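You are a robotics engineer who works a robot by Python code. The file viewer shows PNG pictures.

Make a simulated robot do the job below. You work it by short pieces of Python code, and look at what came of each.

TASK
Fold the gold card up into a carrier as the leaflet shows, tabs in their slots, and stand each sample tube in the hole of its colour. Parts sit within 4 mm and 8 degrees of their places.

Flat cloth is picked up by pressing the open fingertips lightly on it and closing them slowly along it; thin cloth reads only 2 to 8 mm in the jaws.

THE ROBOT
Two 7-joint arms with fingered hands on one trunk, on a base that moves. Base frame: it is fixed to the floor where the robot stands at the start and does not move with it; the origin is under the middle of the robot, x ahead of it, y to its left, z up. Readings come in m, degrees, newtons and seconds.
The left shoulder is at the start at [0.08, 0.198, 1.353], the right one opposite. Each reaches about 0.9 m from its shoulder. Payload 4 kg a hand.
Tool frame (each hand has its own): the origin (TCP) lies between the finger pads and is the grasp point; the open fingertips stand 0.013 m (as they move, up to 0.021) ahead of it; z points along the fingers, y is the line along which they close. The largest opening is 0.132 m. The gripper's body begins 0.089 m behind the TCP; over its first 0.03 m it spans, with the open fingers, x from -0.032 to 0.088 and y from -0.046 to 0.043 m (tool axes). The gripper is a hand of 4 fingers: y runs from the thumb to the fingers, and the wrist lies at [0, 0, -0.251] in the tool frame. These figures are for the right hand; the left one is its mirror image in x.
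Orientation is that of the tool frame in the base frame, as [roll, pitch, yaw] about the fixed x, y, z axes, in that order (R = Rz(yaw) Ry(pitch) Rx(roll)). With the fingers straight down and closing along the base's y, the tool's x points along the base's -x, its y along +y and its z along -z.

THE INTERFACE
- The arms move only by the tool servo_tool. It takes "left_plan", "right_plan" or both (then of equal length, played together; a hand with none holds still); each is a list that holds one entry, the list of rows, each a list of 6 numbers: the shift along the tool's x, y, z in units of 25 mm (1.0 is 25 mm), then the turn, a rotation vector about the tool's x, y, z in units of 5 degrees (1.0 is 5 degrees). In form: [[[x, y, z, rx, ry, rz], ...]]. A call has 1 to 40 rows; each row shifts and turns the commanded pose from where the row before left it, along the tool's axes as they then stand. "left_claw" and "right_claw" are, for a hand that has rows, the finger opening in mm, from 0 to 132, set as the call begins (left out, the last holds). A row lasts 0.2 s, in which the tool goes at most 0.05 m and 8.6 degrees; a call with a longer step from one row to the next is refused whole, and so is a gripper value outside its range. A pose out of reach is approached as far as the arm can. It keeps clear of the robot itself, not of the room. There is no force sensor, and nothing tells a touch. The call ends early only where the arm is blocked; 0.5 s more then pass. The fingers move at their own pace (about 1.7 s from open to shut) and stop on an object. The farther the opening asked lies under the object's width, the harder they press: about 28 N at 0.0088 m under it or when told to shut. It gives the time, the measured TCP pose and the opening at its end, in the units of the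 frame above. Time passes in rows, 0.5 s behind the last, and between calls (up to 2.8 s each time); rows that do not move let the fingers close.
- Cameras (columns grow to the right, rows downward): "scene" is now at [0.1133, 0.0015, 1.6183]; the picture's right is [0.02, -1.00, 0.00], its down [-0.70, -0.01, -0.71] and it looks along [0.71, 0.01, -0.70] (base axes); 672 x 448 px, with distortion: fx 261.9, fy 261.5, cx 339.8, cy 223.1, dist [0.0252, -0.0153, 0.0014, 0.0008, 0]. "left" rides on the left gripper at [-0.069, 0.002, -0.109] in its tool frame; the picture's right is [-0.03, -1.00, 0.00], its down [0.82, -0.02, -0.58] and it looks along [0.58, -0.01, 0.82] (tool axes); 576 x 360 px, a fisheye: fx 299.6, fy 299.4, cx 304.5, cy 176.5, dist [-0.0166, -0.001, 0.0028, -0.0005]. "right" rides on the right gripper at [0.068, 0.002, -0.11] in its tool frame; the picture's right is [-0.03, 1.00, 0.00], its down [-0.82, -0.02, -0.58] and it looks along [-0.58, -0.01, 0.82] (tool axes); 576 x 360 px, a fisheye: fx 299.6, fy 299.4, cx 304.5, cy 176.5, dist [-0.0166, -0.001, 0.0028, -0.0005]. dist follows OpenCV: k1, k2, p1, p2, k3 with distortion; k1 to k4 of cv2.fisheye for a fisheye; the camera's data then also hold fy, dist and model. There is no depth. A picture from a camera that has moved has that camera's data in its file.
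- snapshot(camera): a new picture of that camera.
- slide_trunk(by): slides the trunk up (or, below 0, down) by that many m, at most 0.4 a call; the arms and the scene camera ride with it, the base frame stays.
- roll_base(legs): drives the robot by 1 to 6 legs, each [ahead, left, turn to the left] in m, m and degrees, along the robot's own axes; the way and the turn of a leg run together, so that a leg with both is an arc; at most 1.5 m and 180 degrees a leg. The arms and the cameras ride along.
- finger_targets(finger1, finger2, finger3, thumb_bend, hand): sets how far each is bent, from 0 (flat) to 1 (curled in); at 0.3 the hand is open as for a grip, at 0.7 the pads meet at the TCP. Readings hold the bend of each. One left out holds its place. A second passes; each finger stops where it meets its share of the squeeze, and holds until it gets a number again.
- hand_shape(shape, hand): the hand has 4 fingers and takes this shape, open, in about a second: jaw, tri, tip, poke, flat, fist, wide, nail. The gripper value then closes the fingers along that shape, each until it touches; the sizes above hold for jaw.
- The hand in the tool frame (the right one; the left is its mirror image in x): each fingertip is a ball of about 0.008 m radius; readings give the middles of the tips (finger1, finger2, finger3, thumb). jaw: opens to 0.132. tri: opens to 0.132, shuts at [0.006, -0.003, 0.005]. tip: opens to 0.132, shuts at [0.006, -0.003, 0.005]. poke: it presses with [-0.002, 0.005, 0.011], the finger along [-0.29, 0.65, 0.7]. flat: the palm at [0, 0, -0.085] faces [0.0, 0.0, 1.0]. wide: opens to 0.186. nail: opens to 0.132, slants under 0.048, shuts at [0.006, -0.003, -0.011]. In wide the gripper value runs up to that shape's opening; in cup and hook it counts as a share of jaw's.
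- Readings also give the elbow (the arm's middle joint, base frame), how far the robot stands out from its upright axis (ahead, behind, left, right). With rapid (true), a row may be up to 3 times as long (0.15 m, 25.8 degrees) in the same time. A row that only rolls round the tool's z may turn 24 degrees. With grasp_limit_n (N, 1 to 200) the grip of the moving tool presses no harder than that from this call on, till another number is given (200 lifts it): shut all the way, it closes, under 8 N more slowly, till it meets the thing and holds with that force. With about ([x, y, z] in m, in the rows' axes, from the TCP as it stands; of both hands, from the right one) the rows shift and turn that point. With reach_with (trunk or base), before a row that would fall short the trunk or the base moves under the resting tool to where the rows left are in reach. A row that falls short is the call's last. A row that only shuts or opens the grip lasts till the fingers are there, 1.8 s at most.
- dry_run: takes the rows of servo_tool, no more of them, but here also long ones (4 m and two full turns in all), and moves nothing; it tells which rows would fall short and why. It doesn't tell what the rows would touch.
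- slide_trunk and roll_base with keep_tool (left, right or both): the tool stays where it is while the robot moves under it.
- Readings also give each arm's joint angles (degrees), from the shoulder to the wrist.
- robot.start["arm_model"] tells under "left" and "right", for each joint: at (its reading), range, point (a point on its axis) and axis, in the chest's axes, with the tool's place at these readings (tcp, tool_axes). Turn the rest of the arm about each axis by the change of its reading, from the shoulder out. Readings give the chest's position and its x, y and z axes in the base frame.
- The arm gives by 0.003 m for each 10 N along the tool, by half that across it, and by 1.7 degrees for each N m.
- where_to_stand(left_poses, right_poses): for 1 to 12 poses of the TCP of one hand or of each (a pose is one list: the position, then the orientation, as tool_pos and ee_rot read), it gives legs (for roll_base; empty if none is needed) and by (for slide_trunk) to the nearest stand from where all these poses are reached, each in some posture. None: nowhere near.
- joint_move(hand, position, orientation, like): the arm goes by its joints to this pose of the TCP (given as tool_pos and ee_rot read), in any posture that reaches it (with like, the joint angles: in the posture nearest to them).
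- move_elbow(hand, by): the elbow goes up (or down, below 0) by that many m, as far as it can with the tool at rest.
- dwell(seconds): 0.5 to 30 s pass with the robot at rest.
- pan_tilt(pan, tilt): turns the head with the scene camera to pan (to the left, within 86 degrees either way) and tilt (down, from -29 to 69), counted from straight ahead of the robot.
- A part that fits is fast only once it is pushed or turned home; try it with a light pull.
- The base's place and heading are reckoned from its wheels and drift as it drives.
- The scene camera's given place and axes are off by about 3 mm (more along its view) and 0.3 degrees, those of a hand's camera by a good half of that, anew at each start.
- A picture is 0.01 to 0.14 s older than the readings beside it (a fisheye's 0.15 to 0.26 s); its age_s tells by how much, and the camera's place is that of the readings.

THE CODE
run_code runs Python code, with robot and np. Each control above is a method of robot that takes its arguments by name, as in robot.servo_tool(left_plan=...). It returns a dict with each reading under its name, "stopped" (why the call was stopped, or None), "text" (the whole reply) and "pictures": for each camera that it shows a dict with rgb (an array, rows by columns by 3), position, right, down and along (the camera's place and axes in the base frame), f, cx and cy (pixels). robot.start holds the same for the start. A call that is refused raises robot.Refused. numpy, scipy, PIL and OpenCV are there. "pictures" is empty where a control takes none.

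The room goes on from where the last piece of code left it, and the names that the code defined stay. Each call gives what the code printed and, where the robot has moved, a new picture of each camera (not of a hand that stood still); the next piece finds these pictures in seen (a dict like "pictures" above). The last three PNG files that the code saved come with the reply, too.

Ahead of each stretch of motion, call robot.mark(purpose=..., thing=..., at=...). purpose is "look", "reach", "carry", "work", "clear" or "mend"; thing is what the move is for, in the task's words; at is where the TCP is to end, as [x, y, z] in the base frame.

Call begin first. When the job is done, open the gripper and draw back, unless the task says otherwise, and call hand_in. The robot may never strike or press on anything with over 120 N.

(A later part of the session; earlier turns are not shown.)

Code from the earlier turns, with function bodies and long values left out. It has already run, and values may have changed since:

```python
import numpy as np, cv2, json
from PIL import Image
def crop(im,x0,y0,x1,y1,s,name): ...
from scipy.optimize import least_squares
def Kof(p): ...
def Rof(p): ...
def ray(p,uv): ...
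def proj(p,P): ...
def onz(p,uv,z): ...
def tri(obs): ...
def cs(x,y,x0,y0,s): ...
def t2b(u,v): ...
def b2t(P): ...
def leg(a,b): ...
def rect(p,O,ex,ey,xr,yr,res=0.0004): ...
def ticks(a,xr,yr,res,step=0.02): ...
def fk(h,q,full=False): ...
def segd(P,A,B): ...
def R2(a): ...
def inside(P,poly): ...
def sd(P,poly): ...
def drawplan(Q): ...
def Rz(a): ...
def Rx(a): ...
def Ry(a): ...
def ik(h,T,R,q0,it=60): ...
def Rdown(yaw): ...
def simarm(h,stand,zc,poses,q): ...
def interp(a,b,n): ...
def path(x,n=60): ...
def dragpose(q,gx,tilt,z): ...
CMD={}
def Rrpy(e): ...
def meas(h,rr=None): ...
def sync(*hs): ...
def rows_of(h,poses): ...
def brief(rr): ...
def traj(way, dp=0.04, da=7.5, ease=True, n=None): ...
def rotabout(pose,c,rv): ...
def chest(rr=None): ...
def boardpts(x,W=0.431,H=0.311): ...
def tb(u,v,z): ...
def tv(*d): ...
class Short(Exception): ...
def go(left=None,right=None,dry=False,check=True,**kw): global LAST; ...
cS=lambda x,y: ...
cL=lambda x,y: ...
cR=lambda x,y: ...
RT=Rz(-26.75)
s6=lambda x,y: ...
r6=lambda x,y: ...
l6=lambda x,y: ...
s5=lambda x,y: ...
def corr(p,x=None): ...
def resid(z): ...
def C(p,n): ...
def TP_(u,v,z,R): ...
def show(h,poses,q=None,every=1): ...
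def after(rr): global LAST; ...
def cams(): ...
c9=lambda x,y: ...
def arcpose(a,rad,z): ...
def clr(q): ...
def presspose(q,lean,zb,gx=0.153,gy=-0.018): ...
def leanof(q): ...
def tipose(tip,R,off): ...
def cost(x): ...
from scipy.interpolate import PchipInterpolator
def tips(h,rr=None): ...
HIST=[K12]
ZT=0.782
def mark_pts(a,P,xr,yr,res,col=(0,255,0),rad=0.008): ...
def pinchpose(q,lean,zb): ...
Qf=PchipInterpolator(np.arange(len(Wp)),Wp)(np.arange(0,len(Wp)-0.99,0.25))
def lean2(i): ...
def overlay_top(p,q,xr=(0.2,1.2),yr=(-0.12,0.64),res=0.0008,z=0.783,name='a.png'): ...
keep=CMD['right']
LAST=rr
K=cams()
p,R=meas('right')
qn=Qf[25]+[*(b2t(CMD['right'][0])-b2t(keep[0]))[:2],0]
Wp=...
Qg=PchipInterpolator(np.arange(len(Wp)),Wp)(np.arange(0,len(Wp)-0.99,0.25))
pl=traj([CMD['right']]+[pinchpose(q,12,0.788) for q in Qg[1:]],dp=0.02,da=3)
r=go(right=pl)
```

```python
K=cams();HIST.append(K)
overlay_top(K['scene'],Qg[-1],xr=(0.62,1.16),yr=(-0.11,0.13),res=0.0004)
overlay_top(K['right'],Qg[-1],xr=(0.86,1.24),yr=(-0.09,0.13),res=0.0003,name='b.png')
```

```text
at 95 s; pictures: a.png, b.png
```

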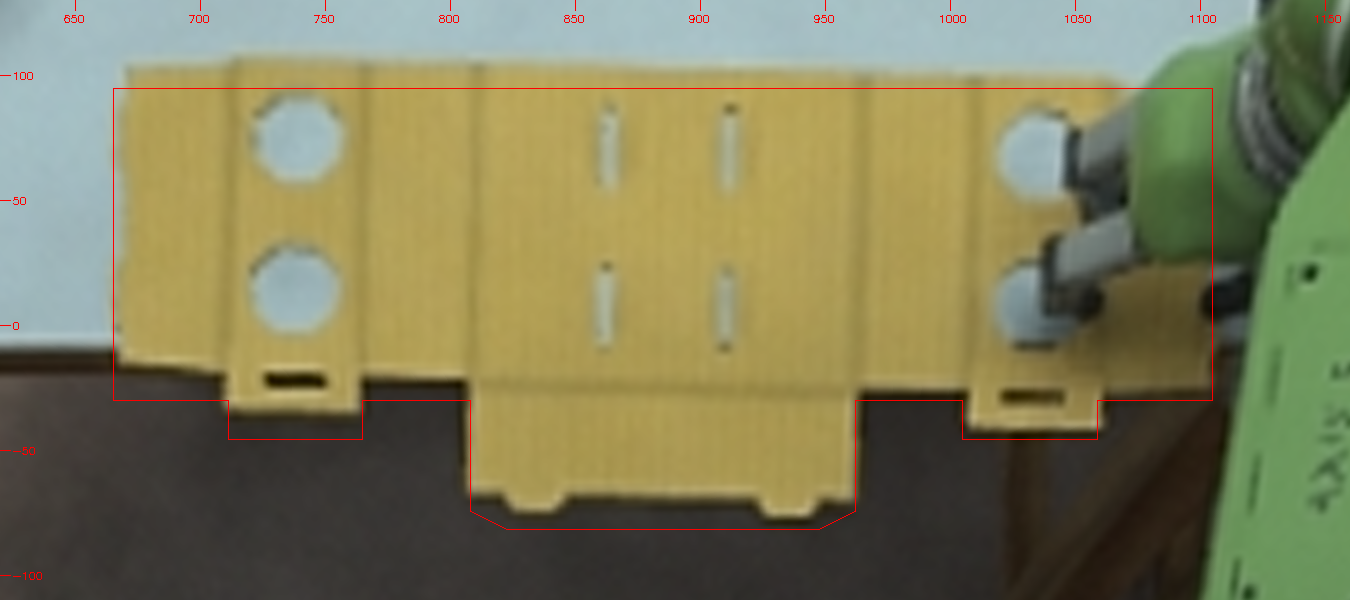

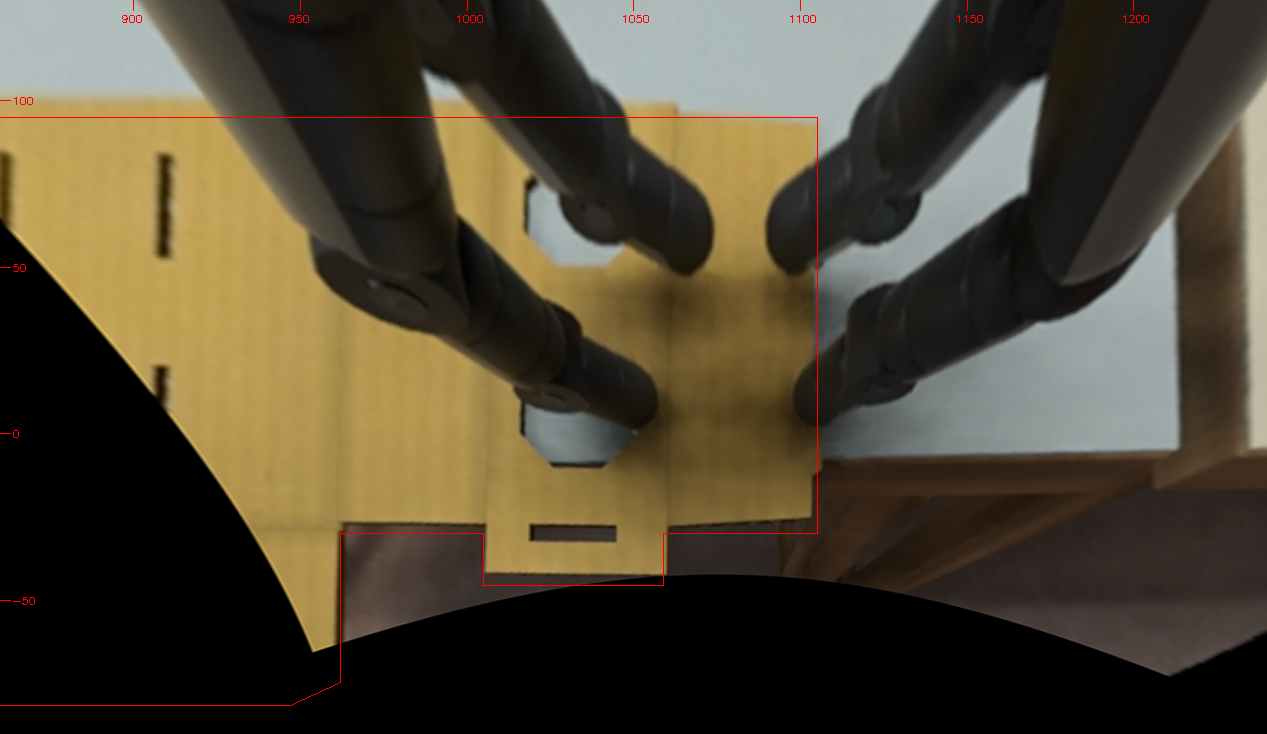

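```python
shL=b2t(np.array(LAST['chest position'])+np.array(LAST['chest axes']).T@[0.0786,0.1976,0]);print(shL,b2t(CMD['left'][0]))
def arcp(a,rad,z,yaw): return TP_(shL[0]-rad*np.sin(np.radians(a)),shL[1]+rad*np.cos(np.radians(a)),z,Rz(yaw)@Rdown(180))
CC=np.array([0.886,0.029])
holdL=TP_(CC[0]-0.042,CC[1]+0.028,0.815,Rdown(180))
for rad in (0.385,0.40,0.42):
    wayL=[CMD['left'],arcp(52,rad+0.02,0.893,17),arcp(35,rad,0.895,13),arcp(20,rad,0.895,9),arcp(6,rad-0.005,0.895,5),arcp(-12,0.40,0.875,2),holdL]
    plL=traj(wayL);print(rad,len(plL));rr=go(left=plL,dry=True)
_=show('left',plL,every=3)
```

```text
[ 0.6663 -0.341   1.2553] [ 0.2295 -0.1699  0.8908]
0.385 19
every row is in reach
left fingertips at the last pose, as now bent (base frame): [[1.217, -0.602, 0.809], [1.249, -0.618, 0.809], [1.284, -0.55, 0.809], [1.251, -0.534, 0.809]]
0.4 19
every row is in reach
left fingertips at the last pose, as now bent (base frame): [[1.217, -0.602, 0.809], [1.249, -0.618, 0.809], [1.284, -0.55, 0.809], [1.252, -0.534, 0.809]]
0.42 19
every row is in reach
left fingertips at the last pose, as now bent (base frame): [[1.217, -0.601, 0.809], [1.249, -0.618, 0.809], [1.284, -0.55, 0.809], [1.251, -0.534, 0.809]]
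[ 0.243 -0.155  0.891] [  66.   -4.   79.   32.  127.  138. -100.] 0.0 [ 0.52 -0.28  1.08] [ 0.24 -0.16  1.14]
[ 0.324 -0.067  0.893] [ 51. -11.  83.  37. 125. 142. -90.] 0.0 [ 0.56 -0.25  1.07] [ 0.32 -0.07  1.14]
[0.422 0.001 0.895] [ 35. -16.  86.  42. 122. 145. -80.] 0.0 [ 0.6  -0.24  1.07] [0.42 0.   1.15]
[0.528 0.055 0.895] [ 19. -16.  84.  44. 121. 147. -70.] 0.0 [ 0.63 -0.22  1.07] [0.53 0.05 1.15]
[0.645 0.068 0.891] [  3. -19.  83.  48. 120. 148. -59.] 0.0 [ 0.66 -0.23  1.06] [0.65 0.07 1.14]
[0.76  0.051 0.868] [-14. -19.  77.  54. 121. 147. -44.] 0.0 [ 0.69 -0.24  1.04] [0.76 0.05 1.12]
[0.844 0.057 0.815] [-24.  -6.  57.  57. 128. 137. -28.] 0.0 [ 0.72 -0.22  1.01] [0.84 0.06 1.07]
at 95 s; pictures: scene
```

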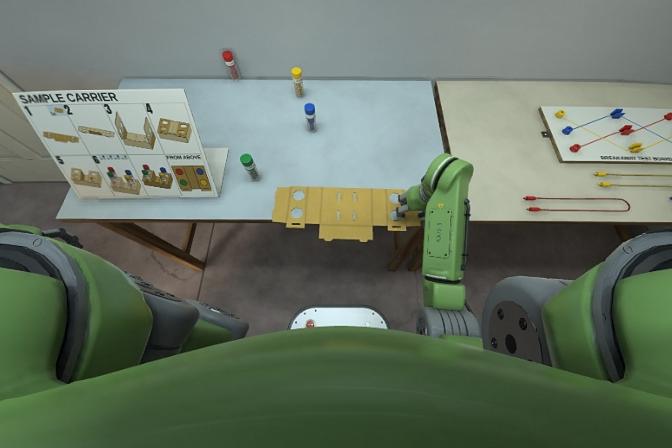

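```python
rad=0.385
wayL=[CMD['left'],arcp(52,rad+0.02,0.893,17),arcp(35,rad,0.895,13),arcp(20,rad,0.895,9),arcp(6,rad-0.005,0.895,5),arcp(-12,0.40,0.875,2),holdL]
plL=traj(wayL)
pr=rotabout(CMD['right'],CMD['right'][0],[0,0,1.5]);pr=(pr[0]+tv(0,-0.003,0),pr[1])
robot.mark(purpose="reach",thing="gold card's floor",at=tb(CC[0]-0.042,CC[1]+0.028,0.795).tolist())
r=go(left=plL,right=interp(CMD['right'],pr,4),left_claw=30)
```

```text
t 100.2 stopped None
  left pos [ 1.2498 -0.5752  0.8133] err mm [-1.   0.7 -1.7] deg [-0.  -0.1  0.1] w 0.0304 q [-24.1, -7.9, 57.8, 56.8, 129.3, 135.5, -26.7]
  right pos [ 1.4495 -0.7167  0.7999] err mm [1.9 2.  3.3] deg [0.5 0.5 0.1] w 0.0298 q [5.0, -30.1, 50.1, 91.2, 139.3, 123.1, 41.6]
NOTE ["left joints allow a turn about the tool's z of: [160.0, -220.0]", "right joints allow a turn about the tool's z of: [140.0, -220.0]"]
at 100 s; pictures: scene, right, left
```

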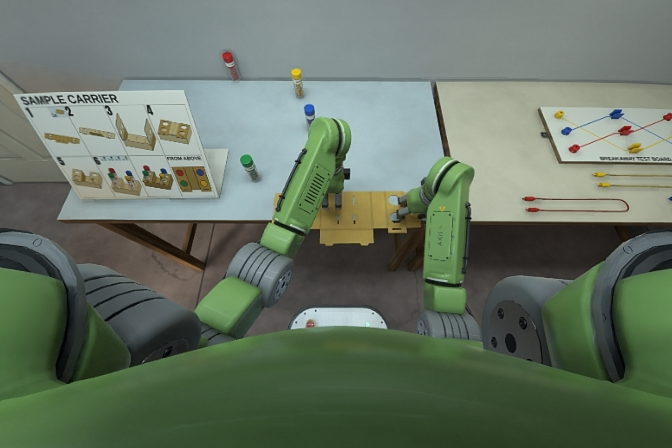

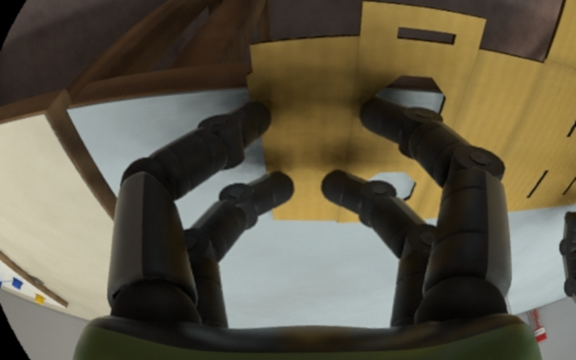

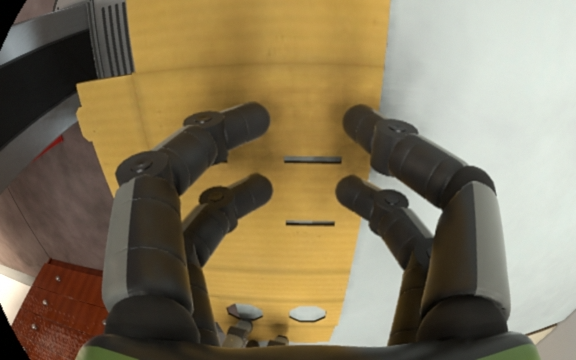

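```python
HIST.append(cams())
hz=lambda z: TP_(CC[0]-0.042,CC[1]+0.028,z,Rdown(180))
r=go(left=[hz(0.805),hz(0.798),hz(0.794),hz(0.792)]);print(b2t(tips('left')),r['left_fingertips'])
D=dict(bx=76.5,by=62.5,w=44.,d=53.5,i=43.5,e=44.5)
def octa(cx,cy,r=17.2):
    a=np.radians(22.5+45*np.arange(9));return np.c_[cx+r/np.cos(np.pi/8)*np.cos(a),cy+r/np.cos(np.pi/8)*np.sin(a)]
def box(x0,x1,y0,y1): return np.array([(x0,y0),(x1,y0),(x1,y1),(x0,y1),(x0,y0)],float)
def frames(A):
    F={'base':(np.zeros(3),np.array([1.,0,0]),np.array([0,1.,0]))}
    a=np.radians(A.get('e',0));F['e']=(np.array([0,-D['by'],0.]),np.array([0,-np.cos(a),np.sin(a)]),np.array([1.,0,0]))
    for s,k in((1,'r'),(-1,'l')):
        o=np.array([s*D['bx'],0,0.]);a=0
        for j,L in((1,D['w']),(2,D['d']),(3,D['i'])):
            a+=np.radians(A.get(k+str(j),0));ex=np.array([s*np.cos(a),0,np.sin(a)]);F[k+str(j)]=(o.copy(),ex,np.array([0,1.,0]));o=o+ex*L
    return F
def outl(k):
    bx,by,w,d,i,e=[D[x] for x in('bx','by','w','d','i','e')]
    if k=='base': return [box(-bx,bx,-by,by)]+[box(sx*24-2.2,sx*24+2.2,sy*31-15.5,sy*31+15.5) for sx in(1,-1) for sy in(1,-1)]
    if k=='e': return [np.array([(0,-bx),(e,-bx),(e,-61),(e+4,-61),(e+7,-57),(e+7,-42),(e+4,-38),(e,-38),(e,38),(e+4,38),(e+7,42),(e+7,57),(e+4,61),(e,61),(e,bx),(0,bx)],float)]
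    if k[1]=='1': return [box(0,w,-by+1,by)]
    if k[1]=='2': return [box(0,d,-77,by),box(13.5,39.5,-by-4,-by+1),octa(26.7,29.5),octa(26.7,-29.5)]
    return [np.array([(0,-by+1),(i,-58),(i,-45),(i+3,-44),(i+3,-18),(i,-17),(i,17),(i+3,18),(i+3,44),(i,45),(i,57),(0,by-3)],float)]
def c2w(q,P):
    P=np.array(P,float).reshape(-1,3)/1000
    return tb(q[0],q[1],q[3] if len(q)>3 else 0.783)+P@(RT@Rz(q[2])).T
def w2c(q,P): return (np.array(P)-tb(q[0],q[1],q[3] if len(q)>3 else 0.783))@(RT@Rz(q[2]))*1000
def pp(A,k,xy):
    o,ex,ey=frames(A)[k];xy=np.array(xy,float).reshape(-1,2);return o+xy[:,:1]*ex+xy[:,1:2]*ey
def overlay(p,q,A,s=2.4,roi=None,name='a.png',draw=True):
    H,W=p['rgb'].shape[:2];x0,y0,x1,y1=roi or (0,0,W,H)
    a=cv2.resize(p['rgb'][y0:y1,x0:x1],None,fx=s,fy=s,interpolation=cv2.INTER_CUBIC)
    if draw:
      for k in frames(A):
        for L in outl(k):
            L=np.vstack([np.linspace(L[j],L[j+1],8) for j in range(len(L)-1)])
            uv=(proj(p,c2w(q,pp(A,k,L)))-[x0,y0]+.5)*s-.5
            cv2.polylines(a,[(uv*8).round().astype(np.int32)],False,(255,0,0) if k in('base','r2','l2') else (0,60,255),1,cv2.LINE_AA,3)
    if name: Image.fromarray(a).save(name)
    return a
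def snap(*ns):
    K={n:C(robot.snapshot(camera=n)['pictures'][n],n) for n in (ns or('scene','left','right'))};HIST.append(K);return K
K=snap();cq=[0.886,0.029,0.2,0.783];A={}
overlay(K['left'],cq,A);overlay(K['right'],cq,A,name='b.png');overlay(K['scene'],cq,A,s=7,roi=(260,170,440,260),name='c.png');
```

```text
t 101.5 stopped None
  left pos [ 1.2504 -0.5764  0.7975] err mm [-0.4 -0.5  5.5] deg [-0.  -0.2  0.2] w 0.0311 q [-24.1, -6.8, 55.0, 57.4, 130.9, 133.3, -25.2]
  right pos [ 1.4495 -0.7171  0.7999] err mm [1.9 1.6 3.3] deg [0.6 0.5 0.1] w 0.0298 q [5.0, -29.9, 50.5, 91.6, 138.4, 124.6, 40.7]
NOTE ["left joints allow a turn about the tool's z of: [160.0, -210.0]"]
[[0.8262 0.0331 0.7924]
 [0.862  0.0332 0.7925]
 [0.8615 0.0781 0.7922]
 [0.826  0.0796 0.7925]] [[-0.0178, 0.0232, 0.005], [0.018, 0.0232, 0.005], [0.0177, -0.0217, 0.0054], [-0.0178, -0.0233, 0.005]]
at 101 s; pictures: scene, left, a.png, b.png, c.png
```

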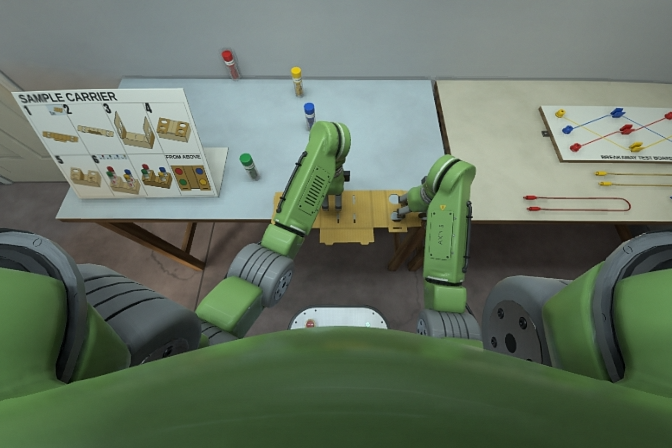

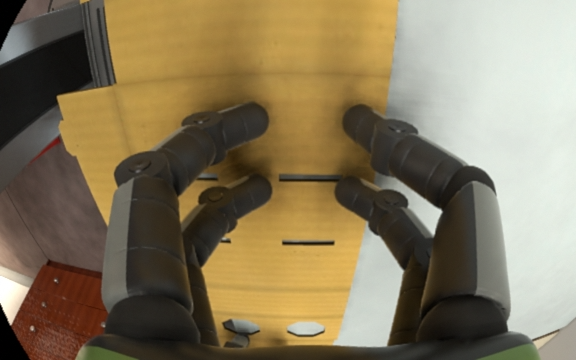

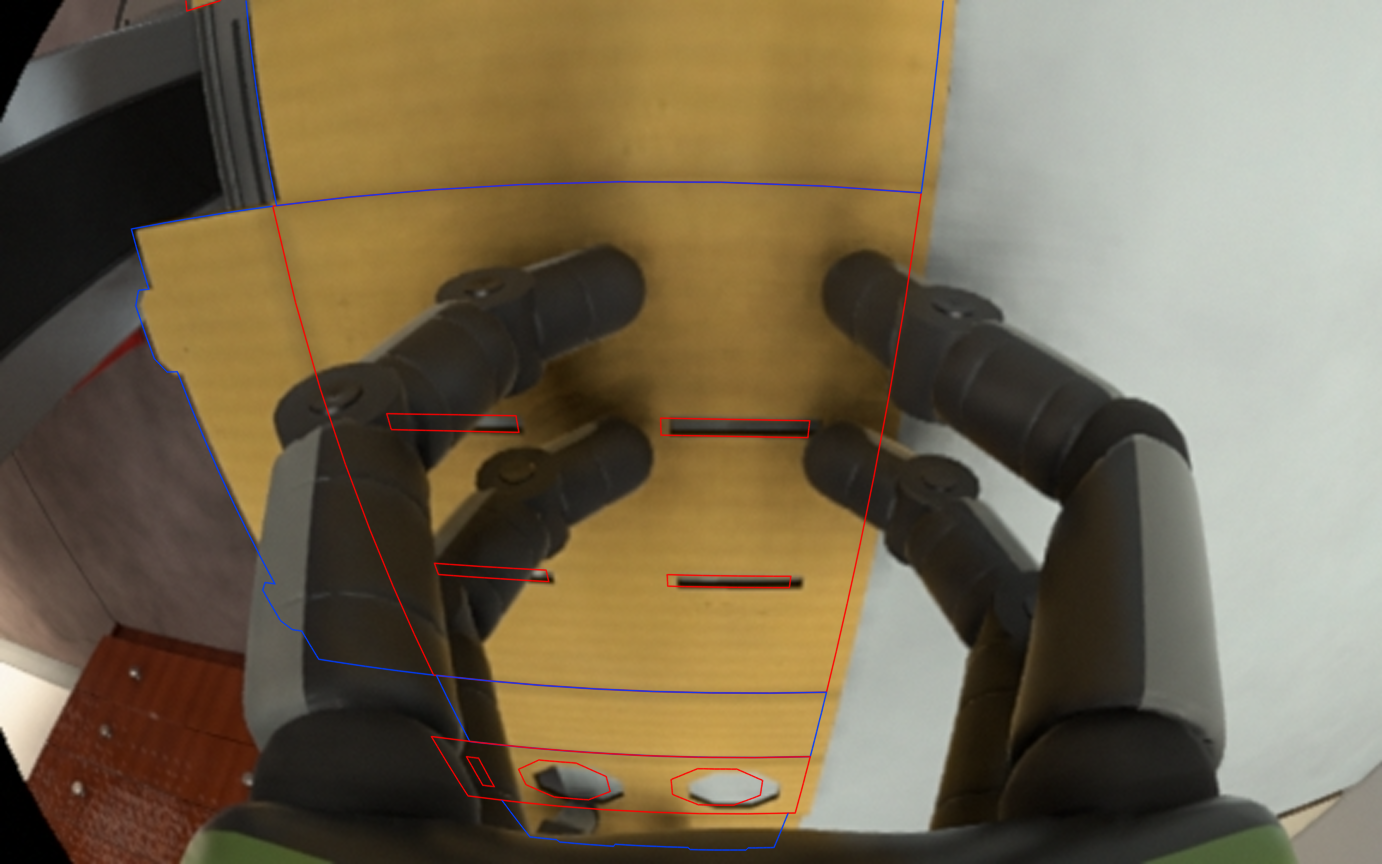

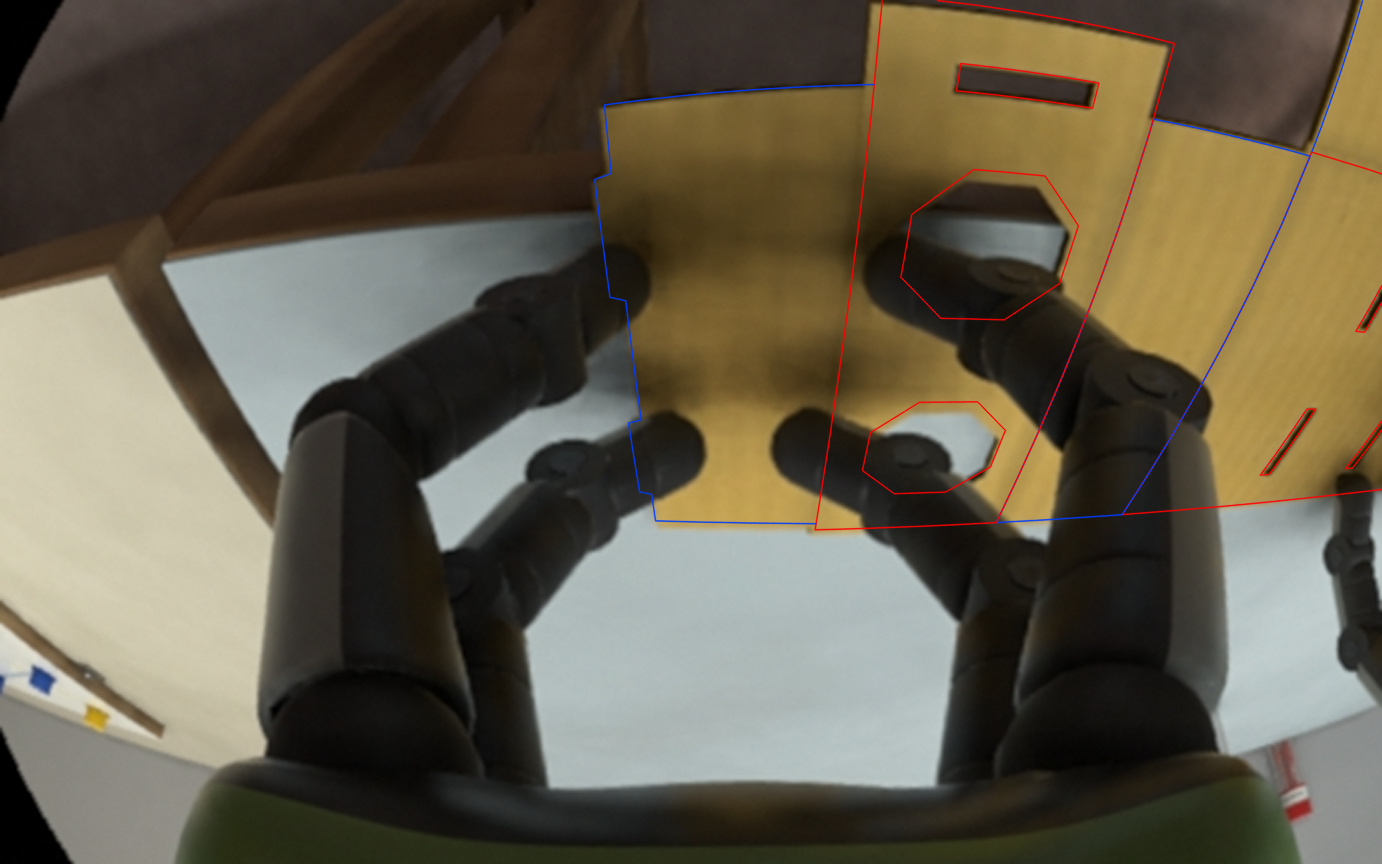

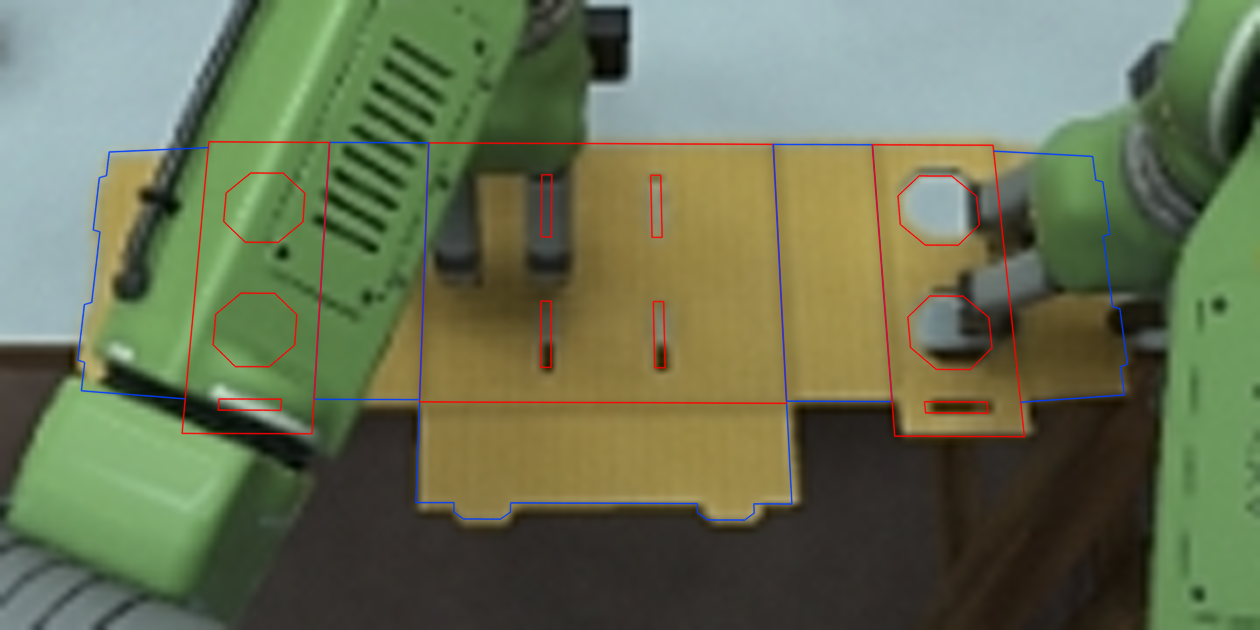

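```python
cq=[0.8865,0.030,0.5,0.783]
def cR(R): return RT@Rz(cq[2])@R
def cpose(P,R,off=(0,0,0)):
    R=cR(R);return (c2w(cq,P)[0]-R@np.array(off),R)
Re=Rx(48)@Rdown(90)
def endpush(th,rho=37.,extra=0):
    s=np.radians(max(42-th,0));n=9/np.cos(s)+(44.5-rho)*np.tan(s)+extra;a=np.radians(th)
    return cpose([0,-62.5-rho*np.cos(a)-n*np.sin(a),rho*np.sin(a)-n*np.cos(a)],Re,(-0.018,0,0.005))
p,R=CMD['right']
up=(p+[0,0,0.03],R)
way=[up,cpose([150,-75,45],Rx(24)@Rdown(90)),cpose([70,-140,5],Rx(40)@Rdown(90)),cpose([0,-140,-28],Re,(-0.018,0,0.005)),endpush(-10)]
plA=[CMD['right'],(p+[0,0,0.004],R),(p+[0,0,0.014],R)]+traj([(p+[0,0,0.014],R)]+way)
plB=[endpush(t) for t in np.linspace(-10,95,13)[1:]]
_=show('right',plA+plB,every=3);print(len(plA));rr=go(right=plA+plB,dry=True)
```

```text
[1.084 0.018 0.797] [  4. -30.  50.  91. 138. 124.  42.] 0.0001 [ 1.07 -0.33  0.96] [ 1.09 -0.03  1.04]
[1.082 0.016 0.827] [  4. -32.  55.  92. 134. 130.  38.] 0.0 [ 1.07 -0.33  0.97] [ 1.08 -0.04  1.07]
[ 1.011 -0.065  0.815] [-19. -50.  33. 125. 142.  96.  79.] 0.0 [ 1.11 -0.47  0.97] [ 1.01 -0.19  1.03]
[ 0.927 -0.117  0.769] [-70. -47.  21. 119. 111.  94. 135.] 0.0 [ 1.22 -0.39  0.97] [ 0.93 -0.29  0.95]
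[ 0.887 -0.08   0.743] [-68. -36.  19. 107. 109.  87. 139.] 0.0 [ 1.17 -0.38  0.95] [ 0.89 -0.27  0.91]
[ 0.888 -0.088  0.77 ] [-70. -39.  22. 111. 107.  93. 135.] 0.0001 [ 1.18 -0.38  0.95] [ 0.89 -0.27  0.94]
[ 0.887 -0.082  0.791] [-68. -40.  24. 113. 107.  95. 130.] 0.0001 [ 1.17 -0.38  0.95] [ 0.89 -0.27  0.96]
[ 0.887 -0.07   0.804] [-65. -40.  26. 114. 109.  94. 127.] 0.0001 [ 1.17 -0.39  0.95] [ 0.89 -0.26  0.97]
[ 0.887 -0.054  0.811] [-61. -39.  26. 114. 111.  92. 123.] 0.0001 [ 1.16 -0.39  0.95] [ 0.89 -0.24  0.98]
13
every row is in reach
right fingertips at the last pose, as now bent (base frame): [[1.209, -0.69, 0.795], [1.234, -0.677, 0.823], [1.259, -0.689, 0.823], [1.257, -0.713, 0.795]]
at 101 s; pictures: scene
```

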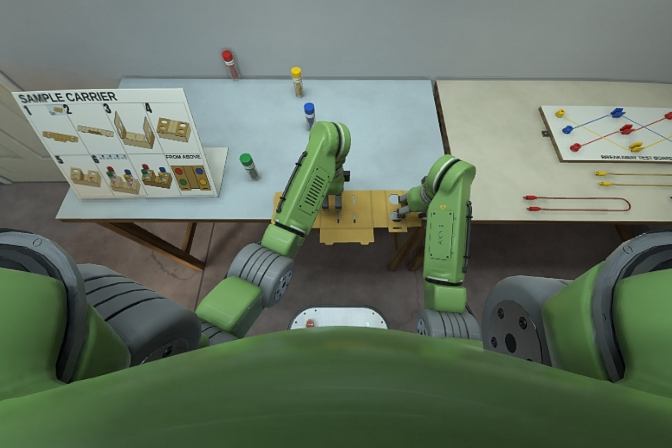

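```python
robot.mark(purpose="clear",thing="gold card's wing",at=up[0].tolist())
r=go(right=[CMD['right']]*2+[(p+[0,0,0.004],R),(p+[0,0,0.014],R)],right_claw=60,grasp_limit_n=200)
way=[CMD['right'],up,cpose([150,-75,45],Rx(24)@Rdown(90)),cpose([70,-148,5],Rx(40)@Rdown(90)),cpose([0,-140,-28],Re,(-0.018,0,0.005)),endpush(-12)]
robot.mark(purpose="reach",thing="end flap",at=way[-1][0].tolist())
r=go(right=traj(way),right_claw=24)
K=snap();overlay(K['right'],cq,A,name='a.png');print(w2c(cq,tips('right')))
```

```text
t 104.1 stopped None
  left pos [ 1.2505 -0.5763  0.7978] err mm [-0.3 -0.4  5.8] deg [-0.1  0.   0.1] w 0.0301 q [-24.1, -6.6, 55.1, 57.1, 130.6, 133.7, -25.4]
  right pos [ 1.4479 -0.7183  0.8123] err mm [0.3 0.4 1.7] deg [0.4 0.1 0.2] w 0.0598 q [4.6, -30.6, 52.7, 92.0, 136.1, 127.5, 39.1]
NOTE ["right joints allow a turn about the tool's z of: [140.0, -220.0]"]
t 106.6 stopped None
  left pos [ 1.2498 -0.5764  0.7977] err mm [-1.  -0.5  5.7] deg [ 0.2 -0.3  0.3] w 0.0302 q [-24.0, -7.0, 56.2, 57.2, 129.9, 134.6, -26.1]
  right pos [ 1.2308 -0.7204  0.7425] err mm [ 2.5 -3.4  2.3] deg [0.3 0.2 0.1] w 0.023 q [-67.5, -37.7, 19.4, 108.7, 108.9, 87.0, 138.8]
NOTE ["right joints allow a turn about the tool's z of: [30.0, -320.0]"]
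[[ -16.9324 -119.3557  -56.9395]
 [ -16.4694  -95.5674  -30.1867]
 [  23.4311  -95.8212  -30.3215]
 [  22.9624 -119.6796  -58.353 ]]
at 107 s; pictures: scene, right, a.png
```

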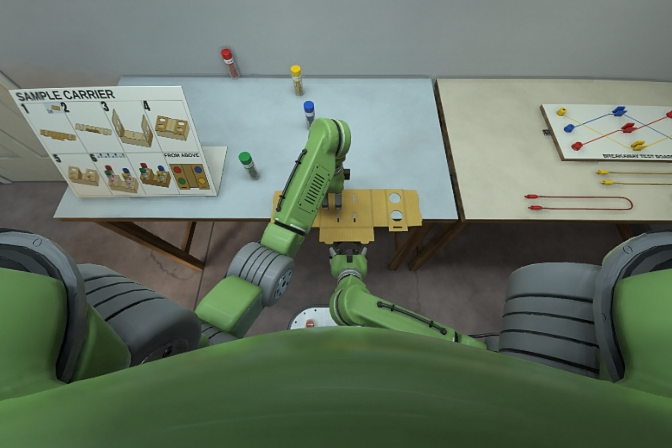

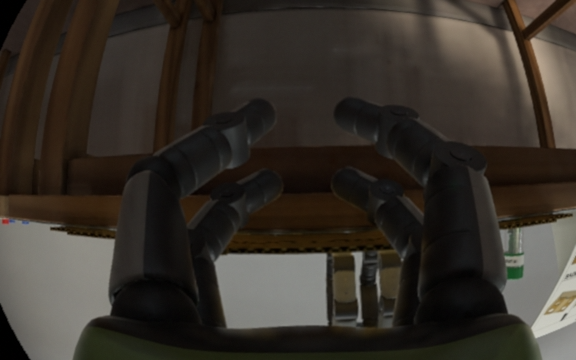

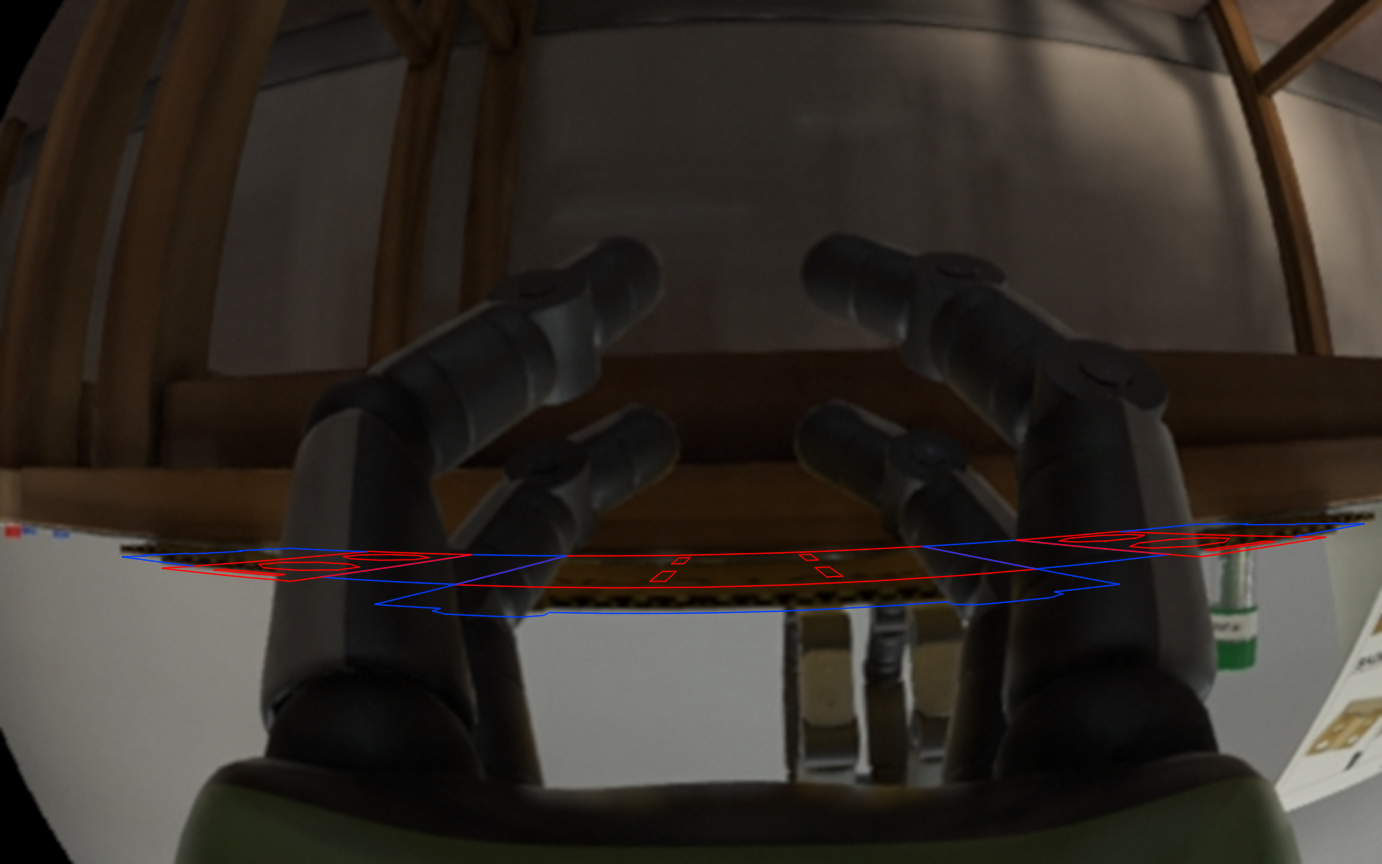

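```python
p,_=meas('right');CMD['right']=(CMD['right'][0]+0.75*(p-CMD['right'][0]),CMD['right'][1])
plB=[endpush(t) for t in np.linspace(-8,95,15)]
robot.mark(purpose="work",thing="end flap",at=plB[-1][0].tolist())
r=go(right=plB);print(w2c(cq,tips('right')),r['right_fingertips'])
K=snap();A=dict(e=95);overlay(K['left'],cq,A);
```

```text
t 110.0 stopped None
  left pos [ 1.2514 -0.5739  0.7979] err mm [0.6 2.  5.9] deg [ 0.1 -0.4 -0.1] w 0.0291 q [-23.9, -6.7, 56.1, 56.9, 130.1, 134.5, -26.5]
  right pos [ 1.2379 -0.6942  0.8111] err mm [-1.5  0.3  0.5] deg [0.1 0.2 0.5] w 0.0237 q [-60.5, -38.9, 26.7, 115.5, 111.2, 93.0, 121.6]
NOTE ["right joints allow a turn about the tool's z of: [50.0, -300.0]"]
[[-22.0859 -92.8919  11.6655]
 [-23.6909 -68.9423  38.1341]
 [ 18.1119 -69.0357  38.2479]
 [ 18.4069 -92.4837  10.1113]] [[0.0178, 0.0206, 0.0049], [-0.0179, 0.0221, 0.005], [-0.0178, -0.0197, 0.0045], [0.0188, -0.0199, 0.0059]]
at 110 s; pictures: scene, right, a.png
```

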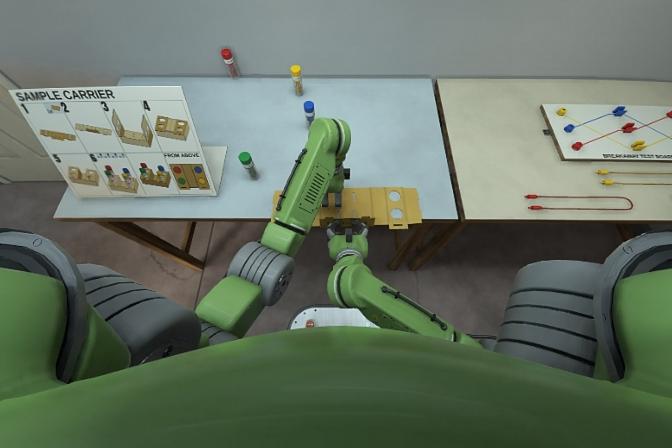

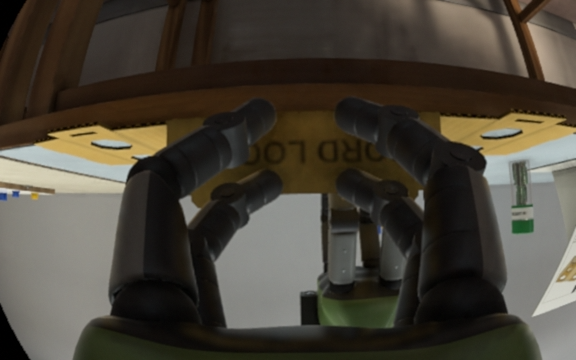

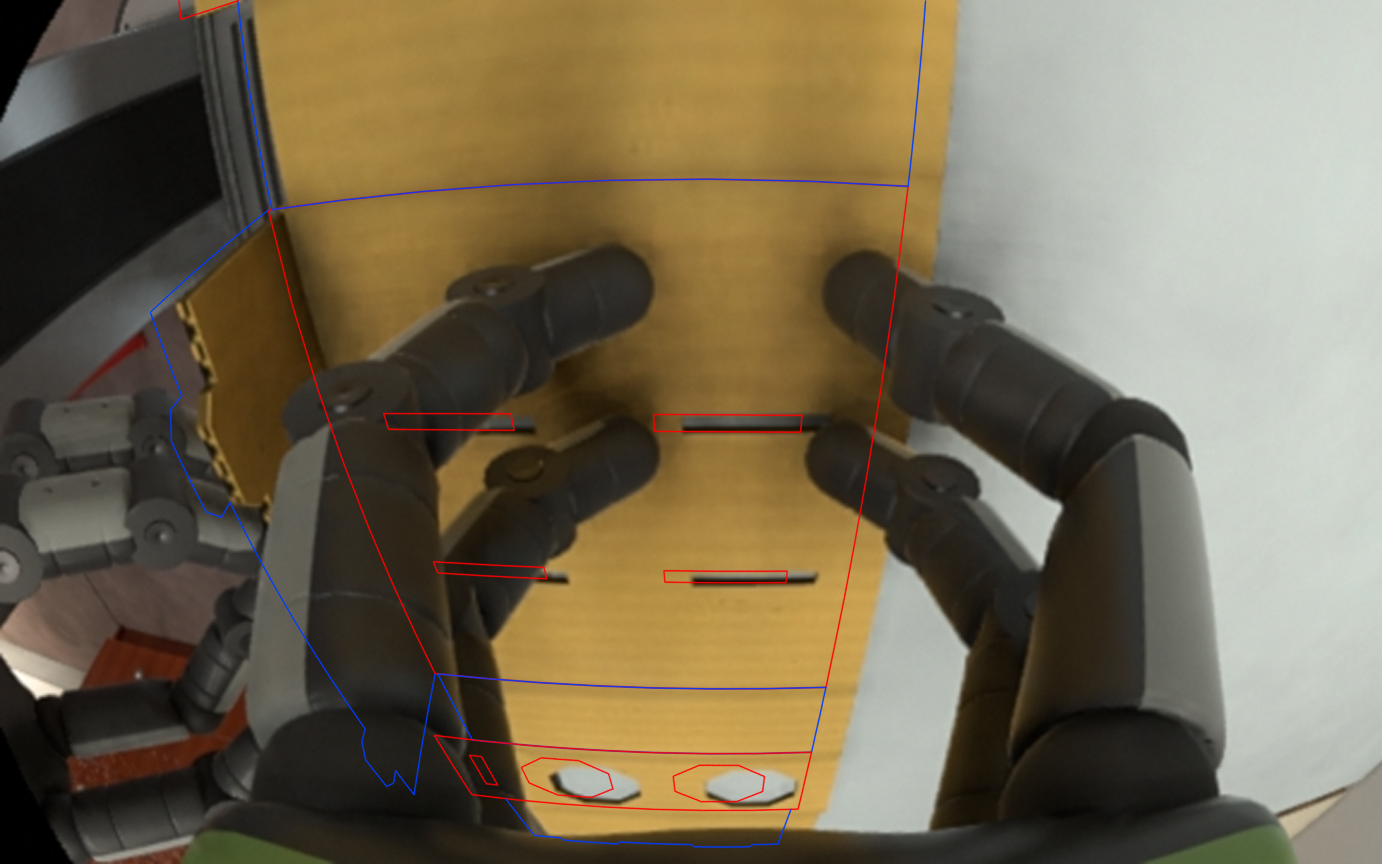

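```python
def fit(obs,q,A,free,fq=(0,1,2),verbose=True):
    # obs: (cam, panel, (x,y), uv)
    def un(x):
        q2=list(q);A2=dict(A)
        for j,i in enumerate(fq): q2[i]=x[j]/(1 if i==2 else 1000)
        for j,k in enumerate(free): A2[k]=x[len(fq)+j]
        return q2,A2
    def rs(x):
        q2,A2=un(x);return np.concatenate([proj(p,c2w(q2,pp(A2,k,xy)))[0]-uv for p,k,xy,uv in obs])
    f=least_squares(rs,[q[i]*(1 if i==2 else 1000) for i in fq]+[A.get(k,0) for k in free],loss='soft_l1')
    q2,A2=un(f.x)
    if verbose: print(np.round(q2,4),{k:round(float(v),1) for k,v in A2.items()},'res',f.fun.round(1).reshape(-1,2).tolist())
    return q2,A2
def px(x,y,s=2.4,x0=0,y0=0): return cs(x,y,x0,y0,s)
Lc=K['left']
obs=[(Lc,'base',(-24,15.5),px(683,424)),(Lc,'base',(24,15.5),px(692,580)),(Lc,'base',(24,46.5),px(817,577)),(Lc,'base',(24,-15.5),px(568,578)),(Lc,'base',(-24,-15.5),px(534,425)),
(Lc,'r2',(26.7,-29.5),px(596,783)),(Lc,'r2',(26.7,29.5),px(751,786)),(Lc,'base',(-76.5,62.5),px(941,187)),(Lc,'base',(-76.5,-62.5),px(281,207)),(Lc,'e',(44.5,-76.5),px(182,302))]
cq,A=fit(obs,cq,A,['e'],fq=(0,1,2,3))
overlay(K['left'],cq,A,s=4,roi=(0,40,300,330));overlay(K['right'],cq,A,name='b.png');overlay(K['scene'],cq,A,s=7,roi=(260,170,440,260),name='c.png');
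print(w2c(cq,tips('right')))
```

```text
[0.8847 0.0368 1.5727 0.7857] {'e': 100.9} res [[-0.1, -0.7], [-0.0, -0.4], [-0.3, 0.0], [0.7, -0.1], [1.0, -0.5], [-2.6, 0.7], [-3.1, 0.7], [0.4, -4.1], [-0.1, 0.7], [0.2, 3.2]]
[[-22.1705 -99.271    8.918 ]
 [-23.3269 -75.2955  35.3866]
 [ 18.4669 -76.1715  35.5004]
 [ 18.3228 -99.6209   7.3639]]
at 110 s; pictures: a.png, b.png, c.png
```

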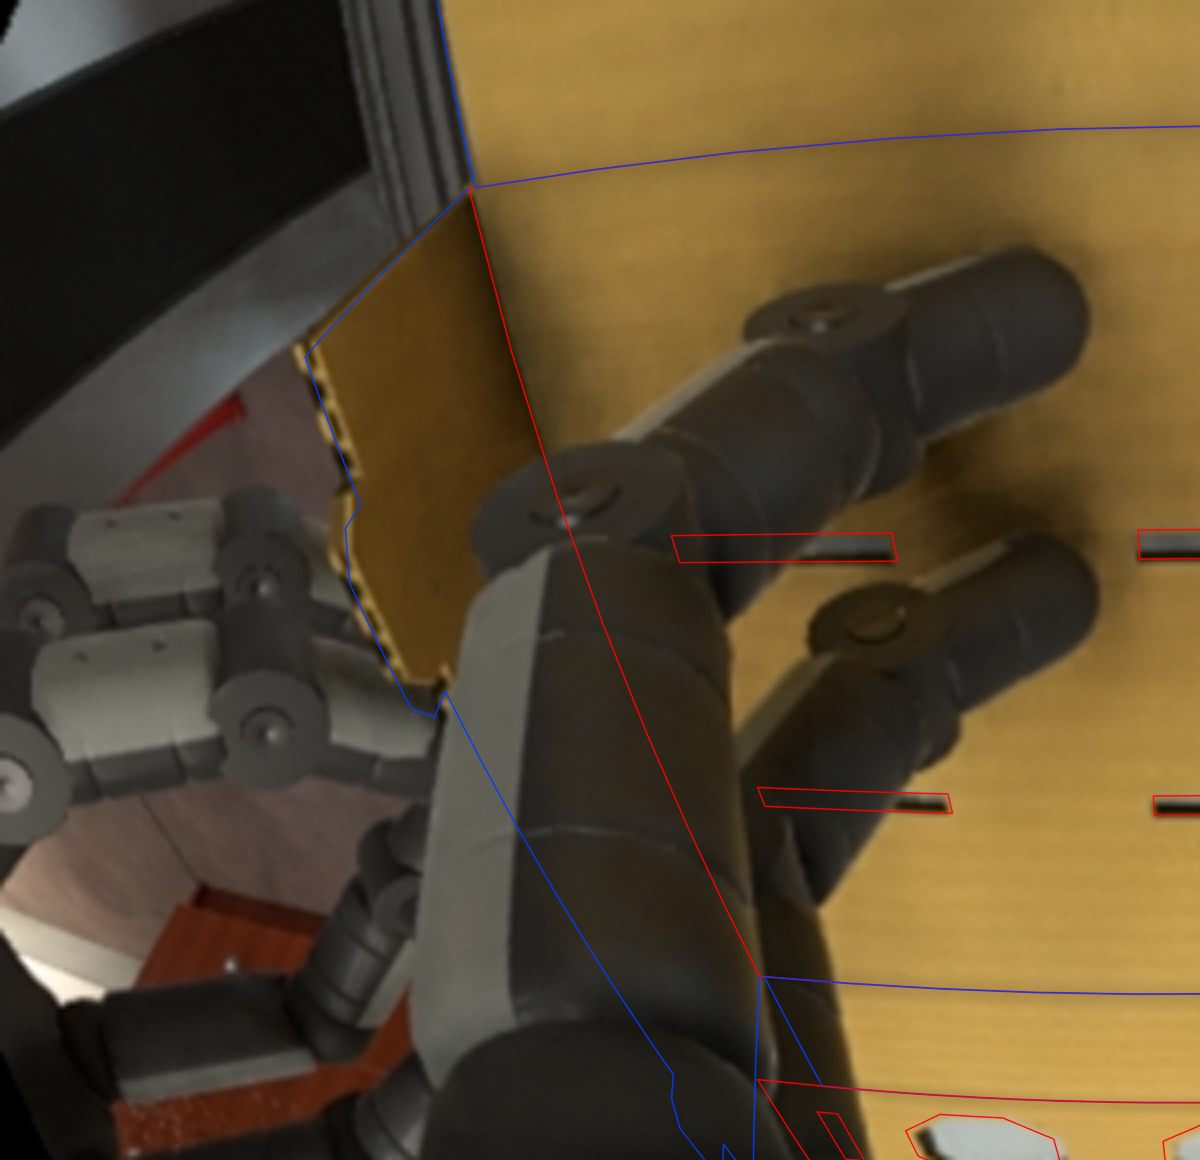

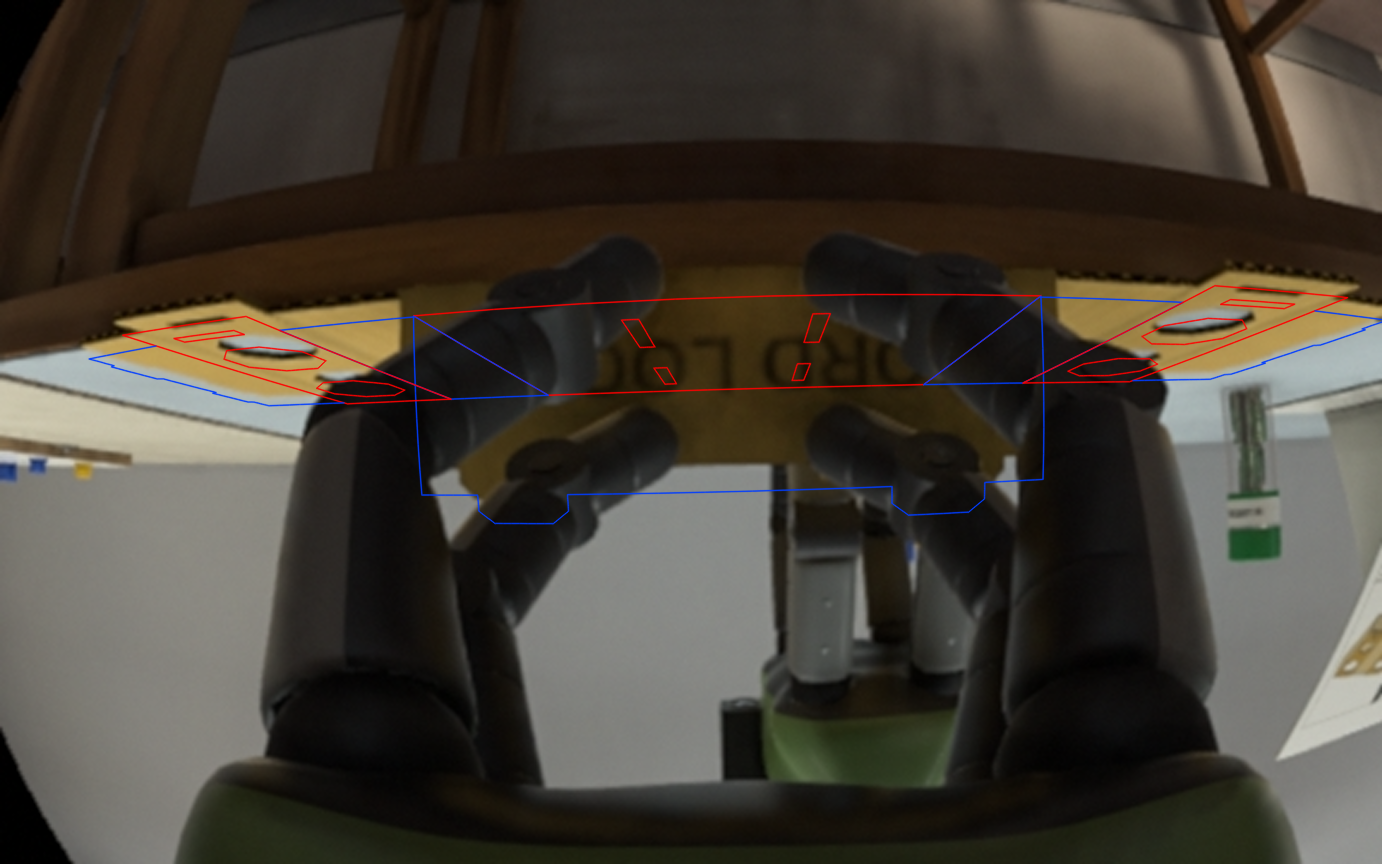

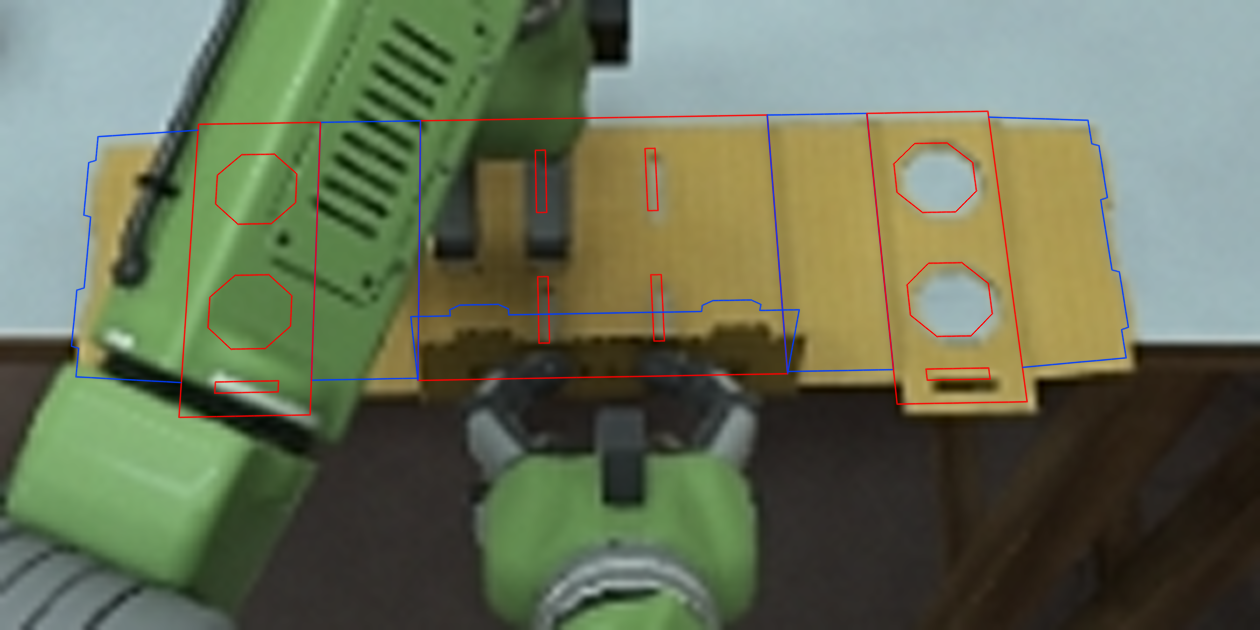

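```python
K95=K;cq=[0.886,0.0335,1.2,0.783]
p,R=CMD['right']
pl=[(p+tv(0,-d,0),R) for d in(0.004,0.010,0.017)]
r=go(right=pl)
K=snap()
a=[cv2.resize(k['left']['rgb'][60:260,0:200],None,fx=3.4,fy=3.4,interpolation=cv2.INTER_CUBIC) for k in(K95,K)]
b=[cv2.resize(k['scene']['rgb'][195:255,305:390],None,fx=8,fy=8,interpolation=cv2.INTER_CUBIC) for k in(K95,K)]
Image.fromarray(np.vstack([np.hstack(a),np.hstack(b)])).save('a.png')
```

```text
t 111.1 stopped None
  left pos [ 1.2515 -0.5737  0.7976] err mm [0.7 2.2 5.6] deg [ 0.1 -0.4 -0.1] w 0.0315 q [-24.0, -6.7, 56.1, 57.0, 130.1, 134.5, -26.5]
  right pos [ 1.2321 -0.7082  0.8111] err mm [0.3 1.4 0.5] deg [0.  0.3 0.5] w 0.0234 q [-64.5, -40.2, 26.7, 116.4, 108.4, 96.0, 123.7]
NOTE ["right joints allow a turn about the tool's z of: [50.0, -310.0]"]
at 111 s; pictures: scene, right, a.png
```

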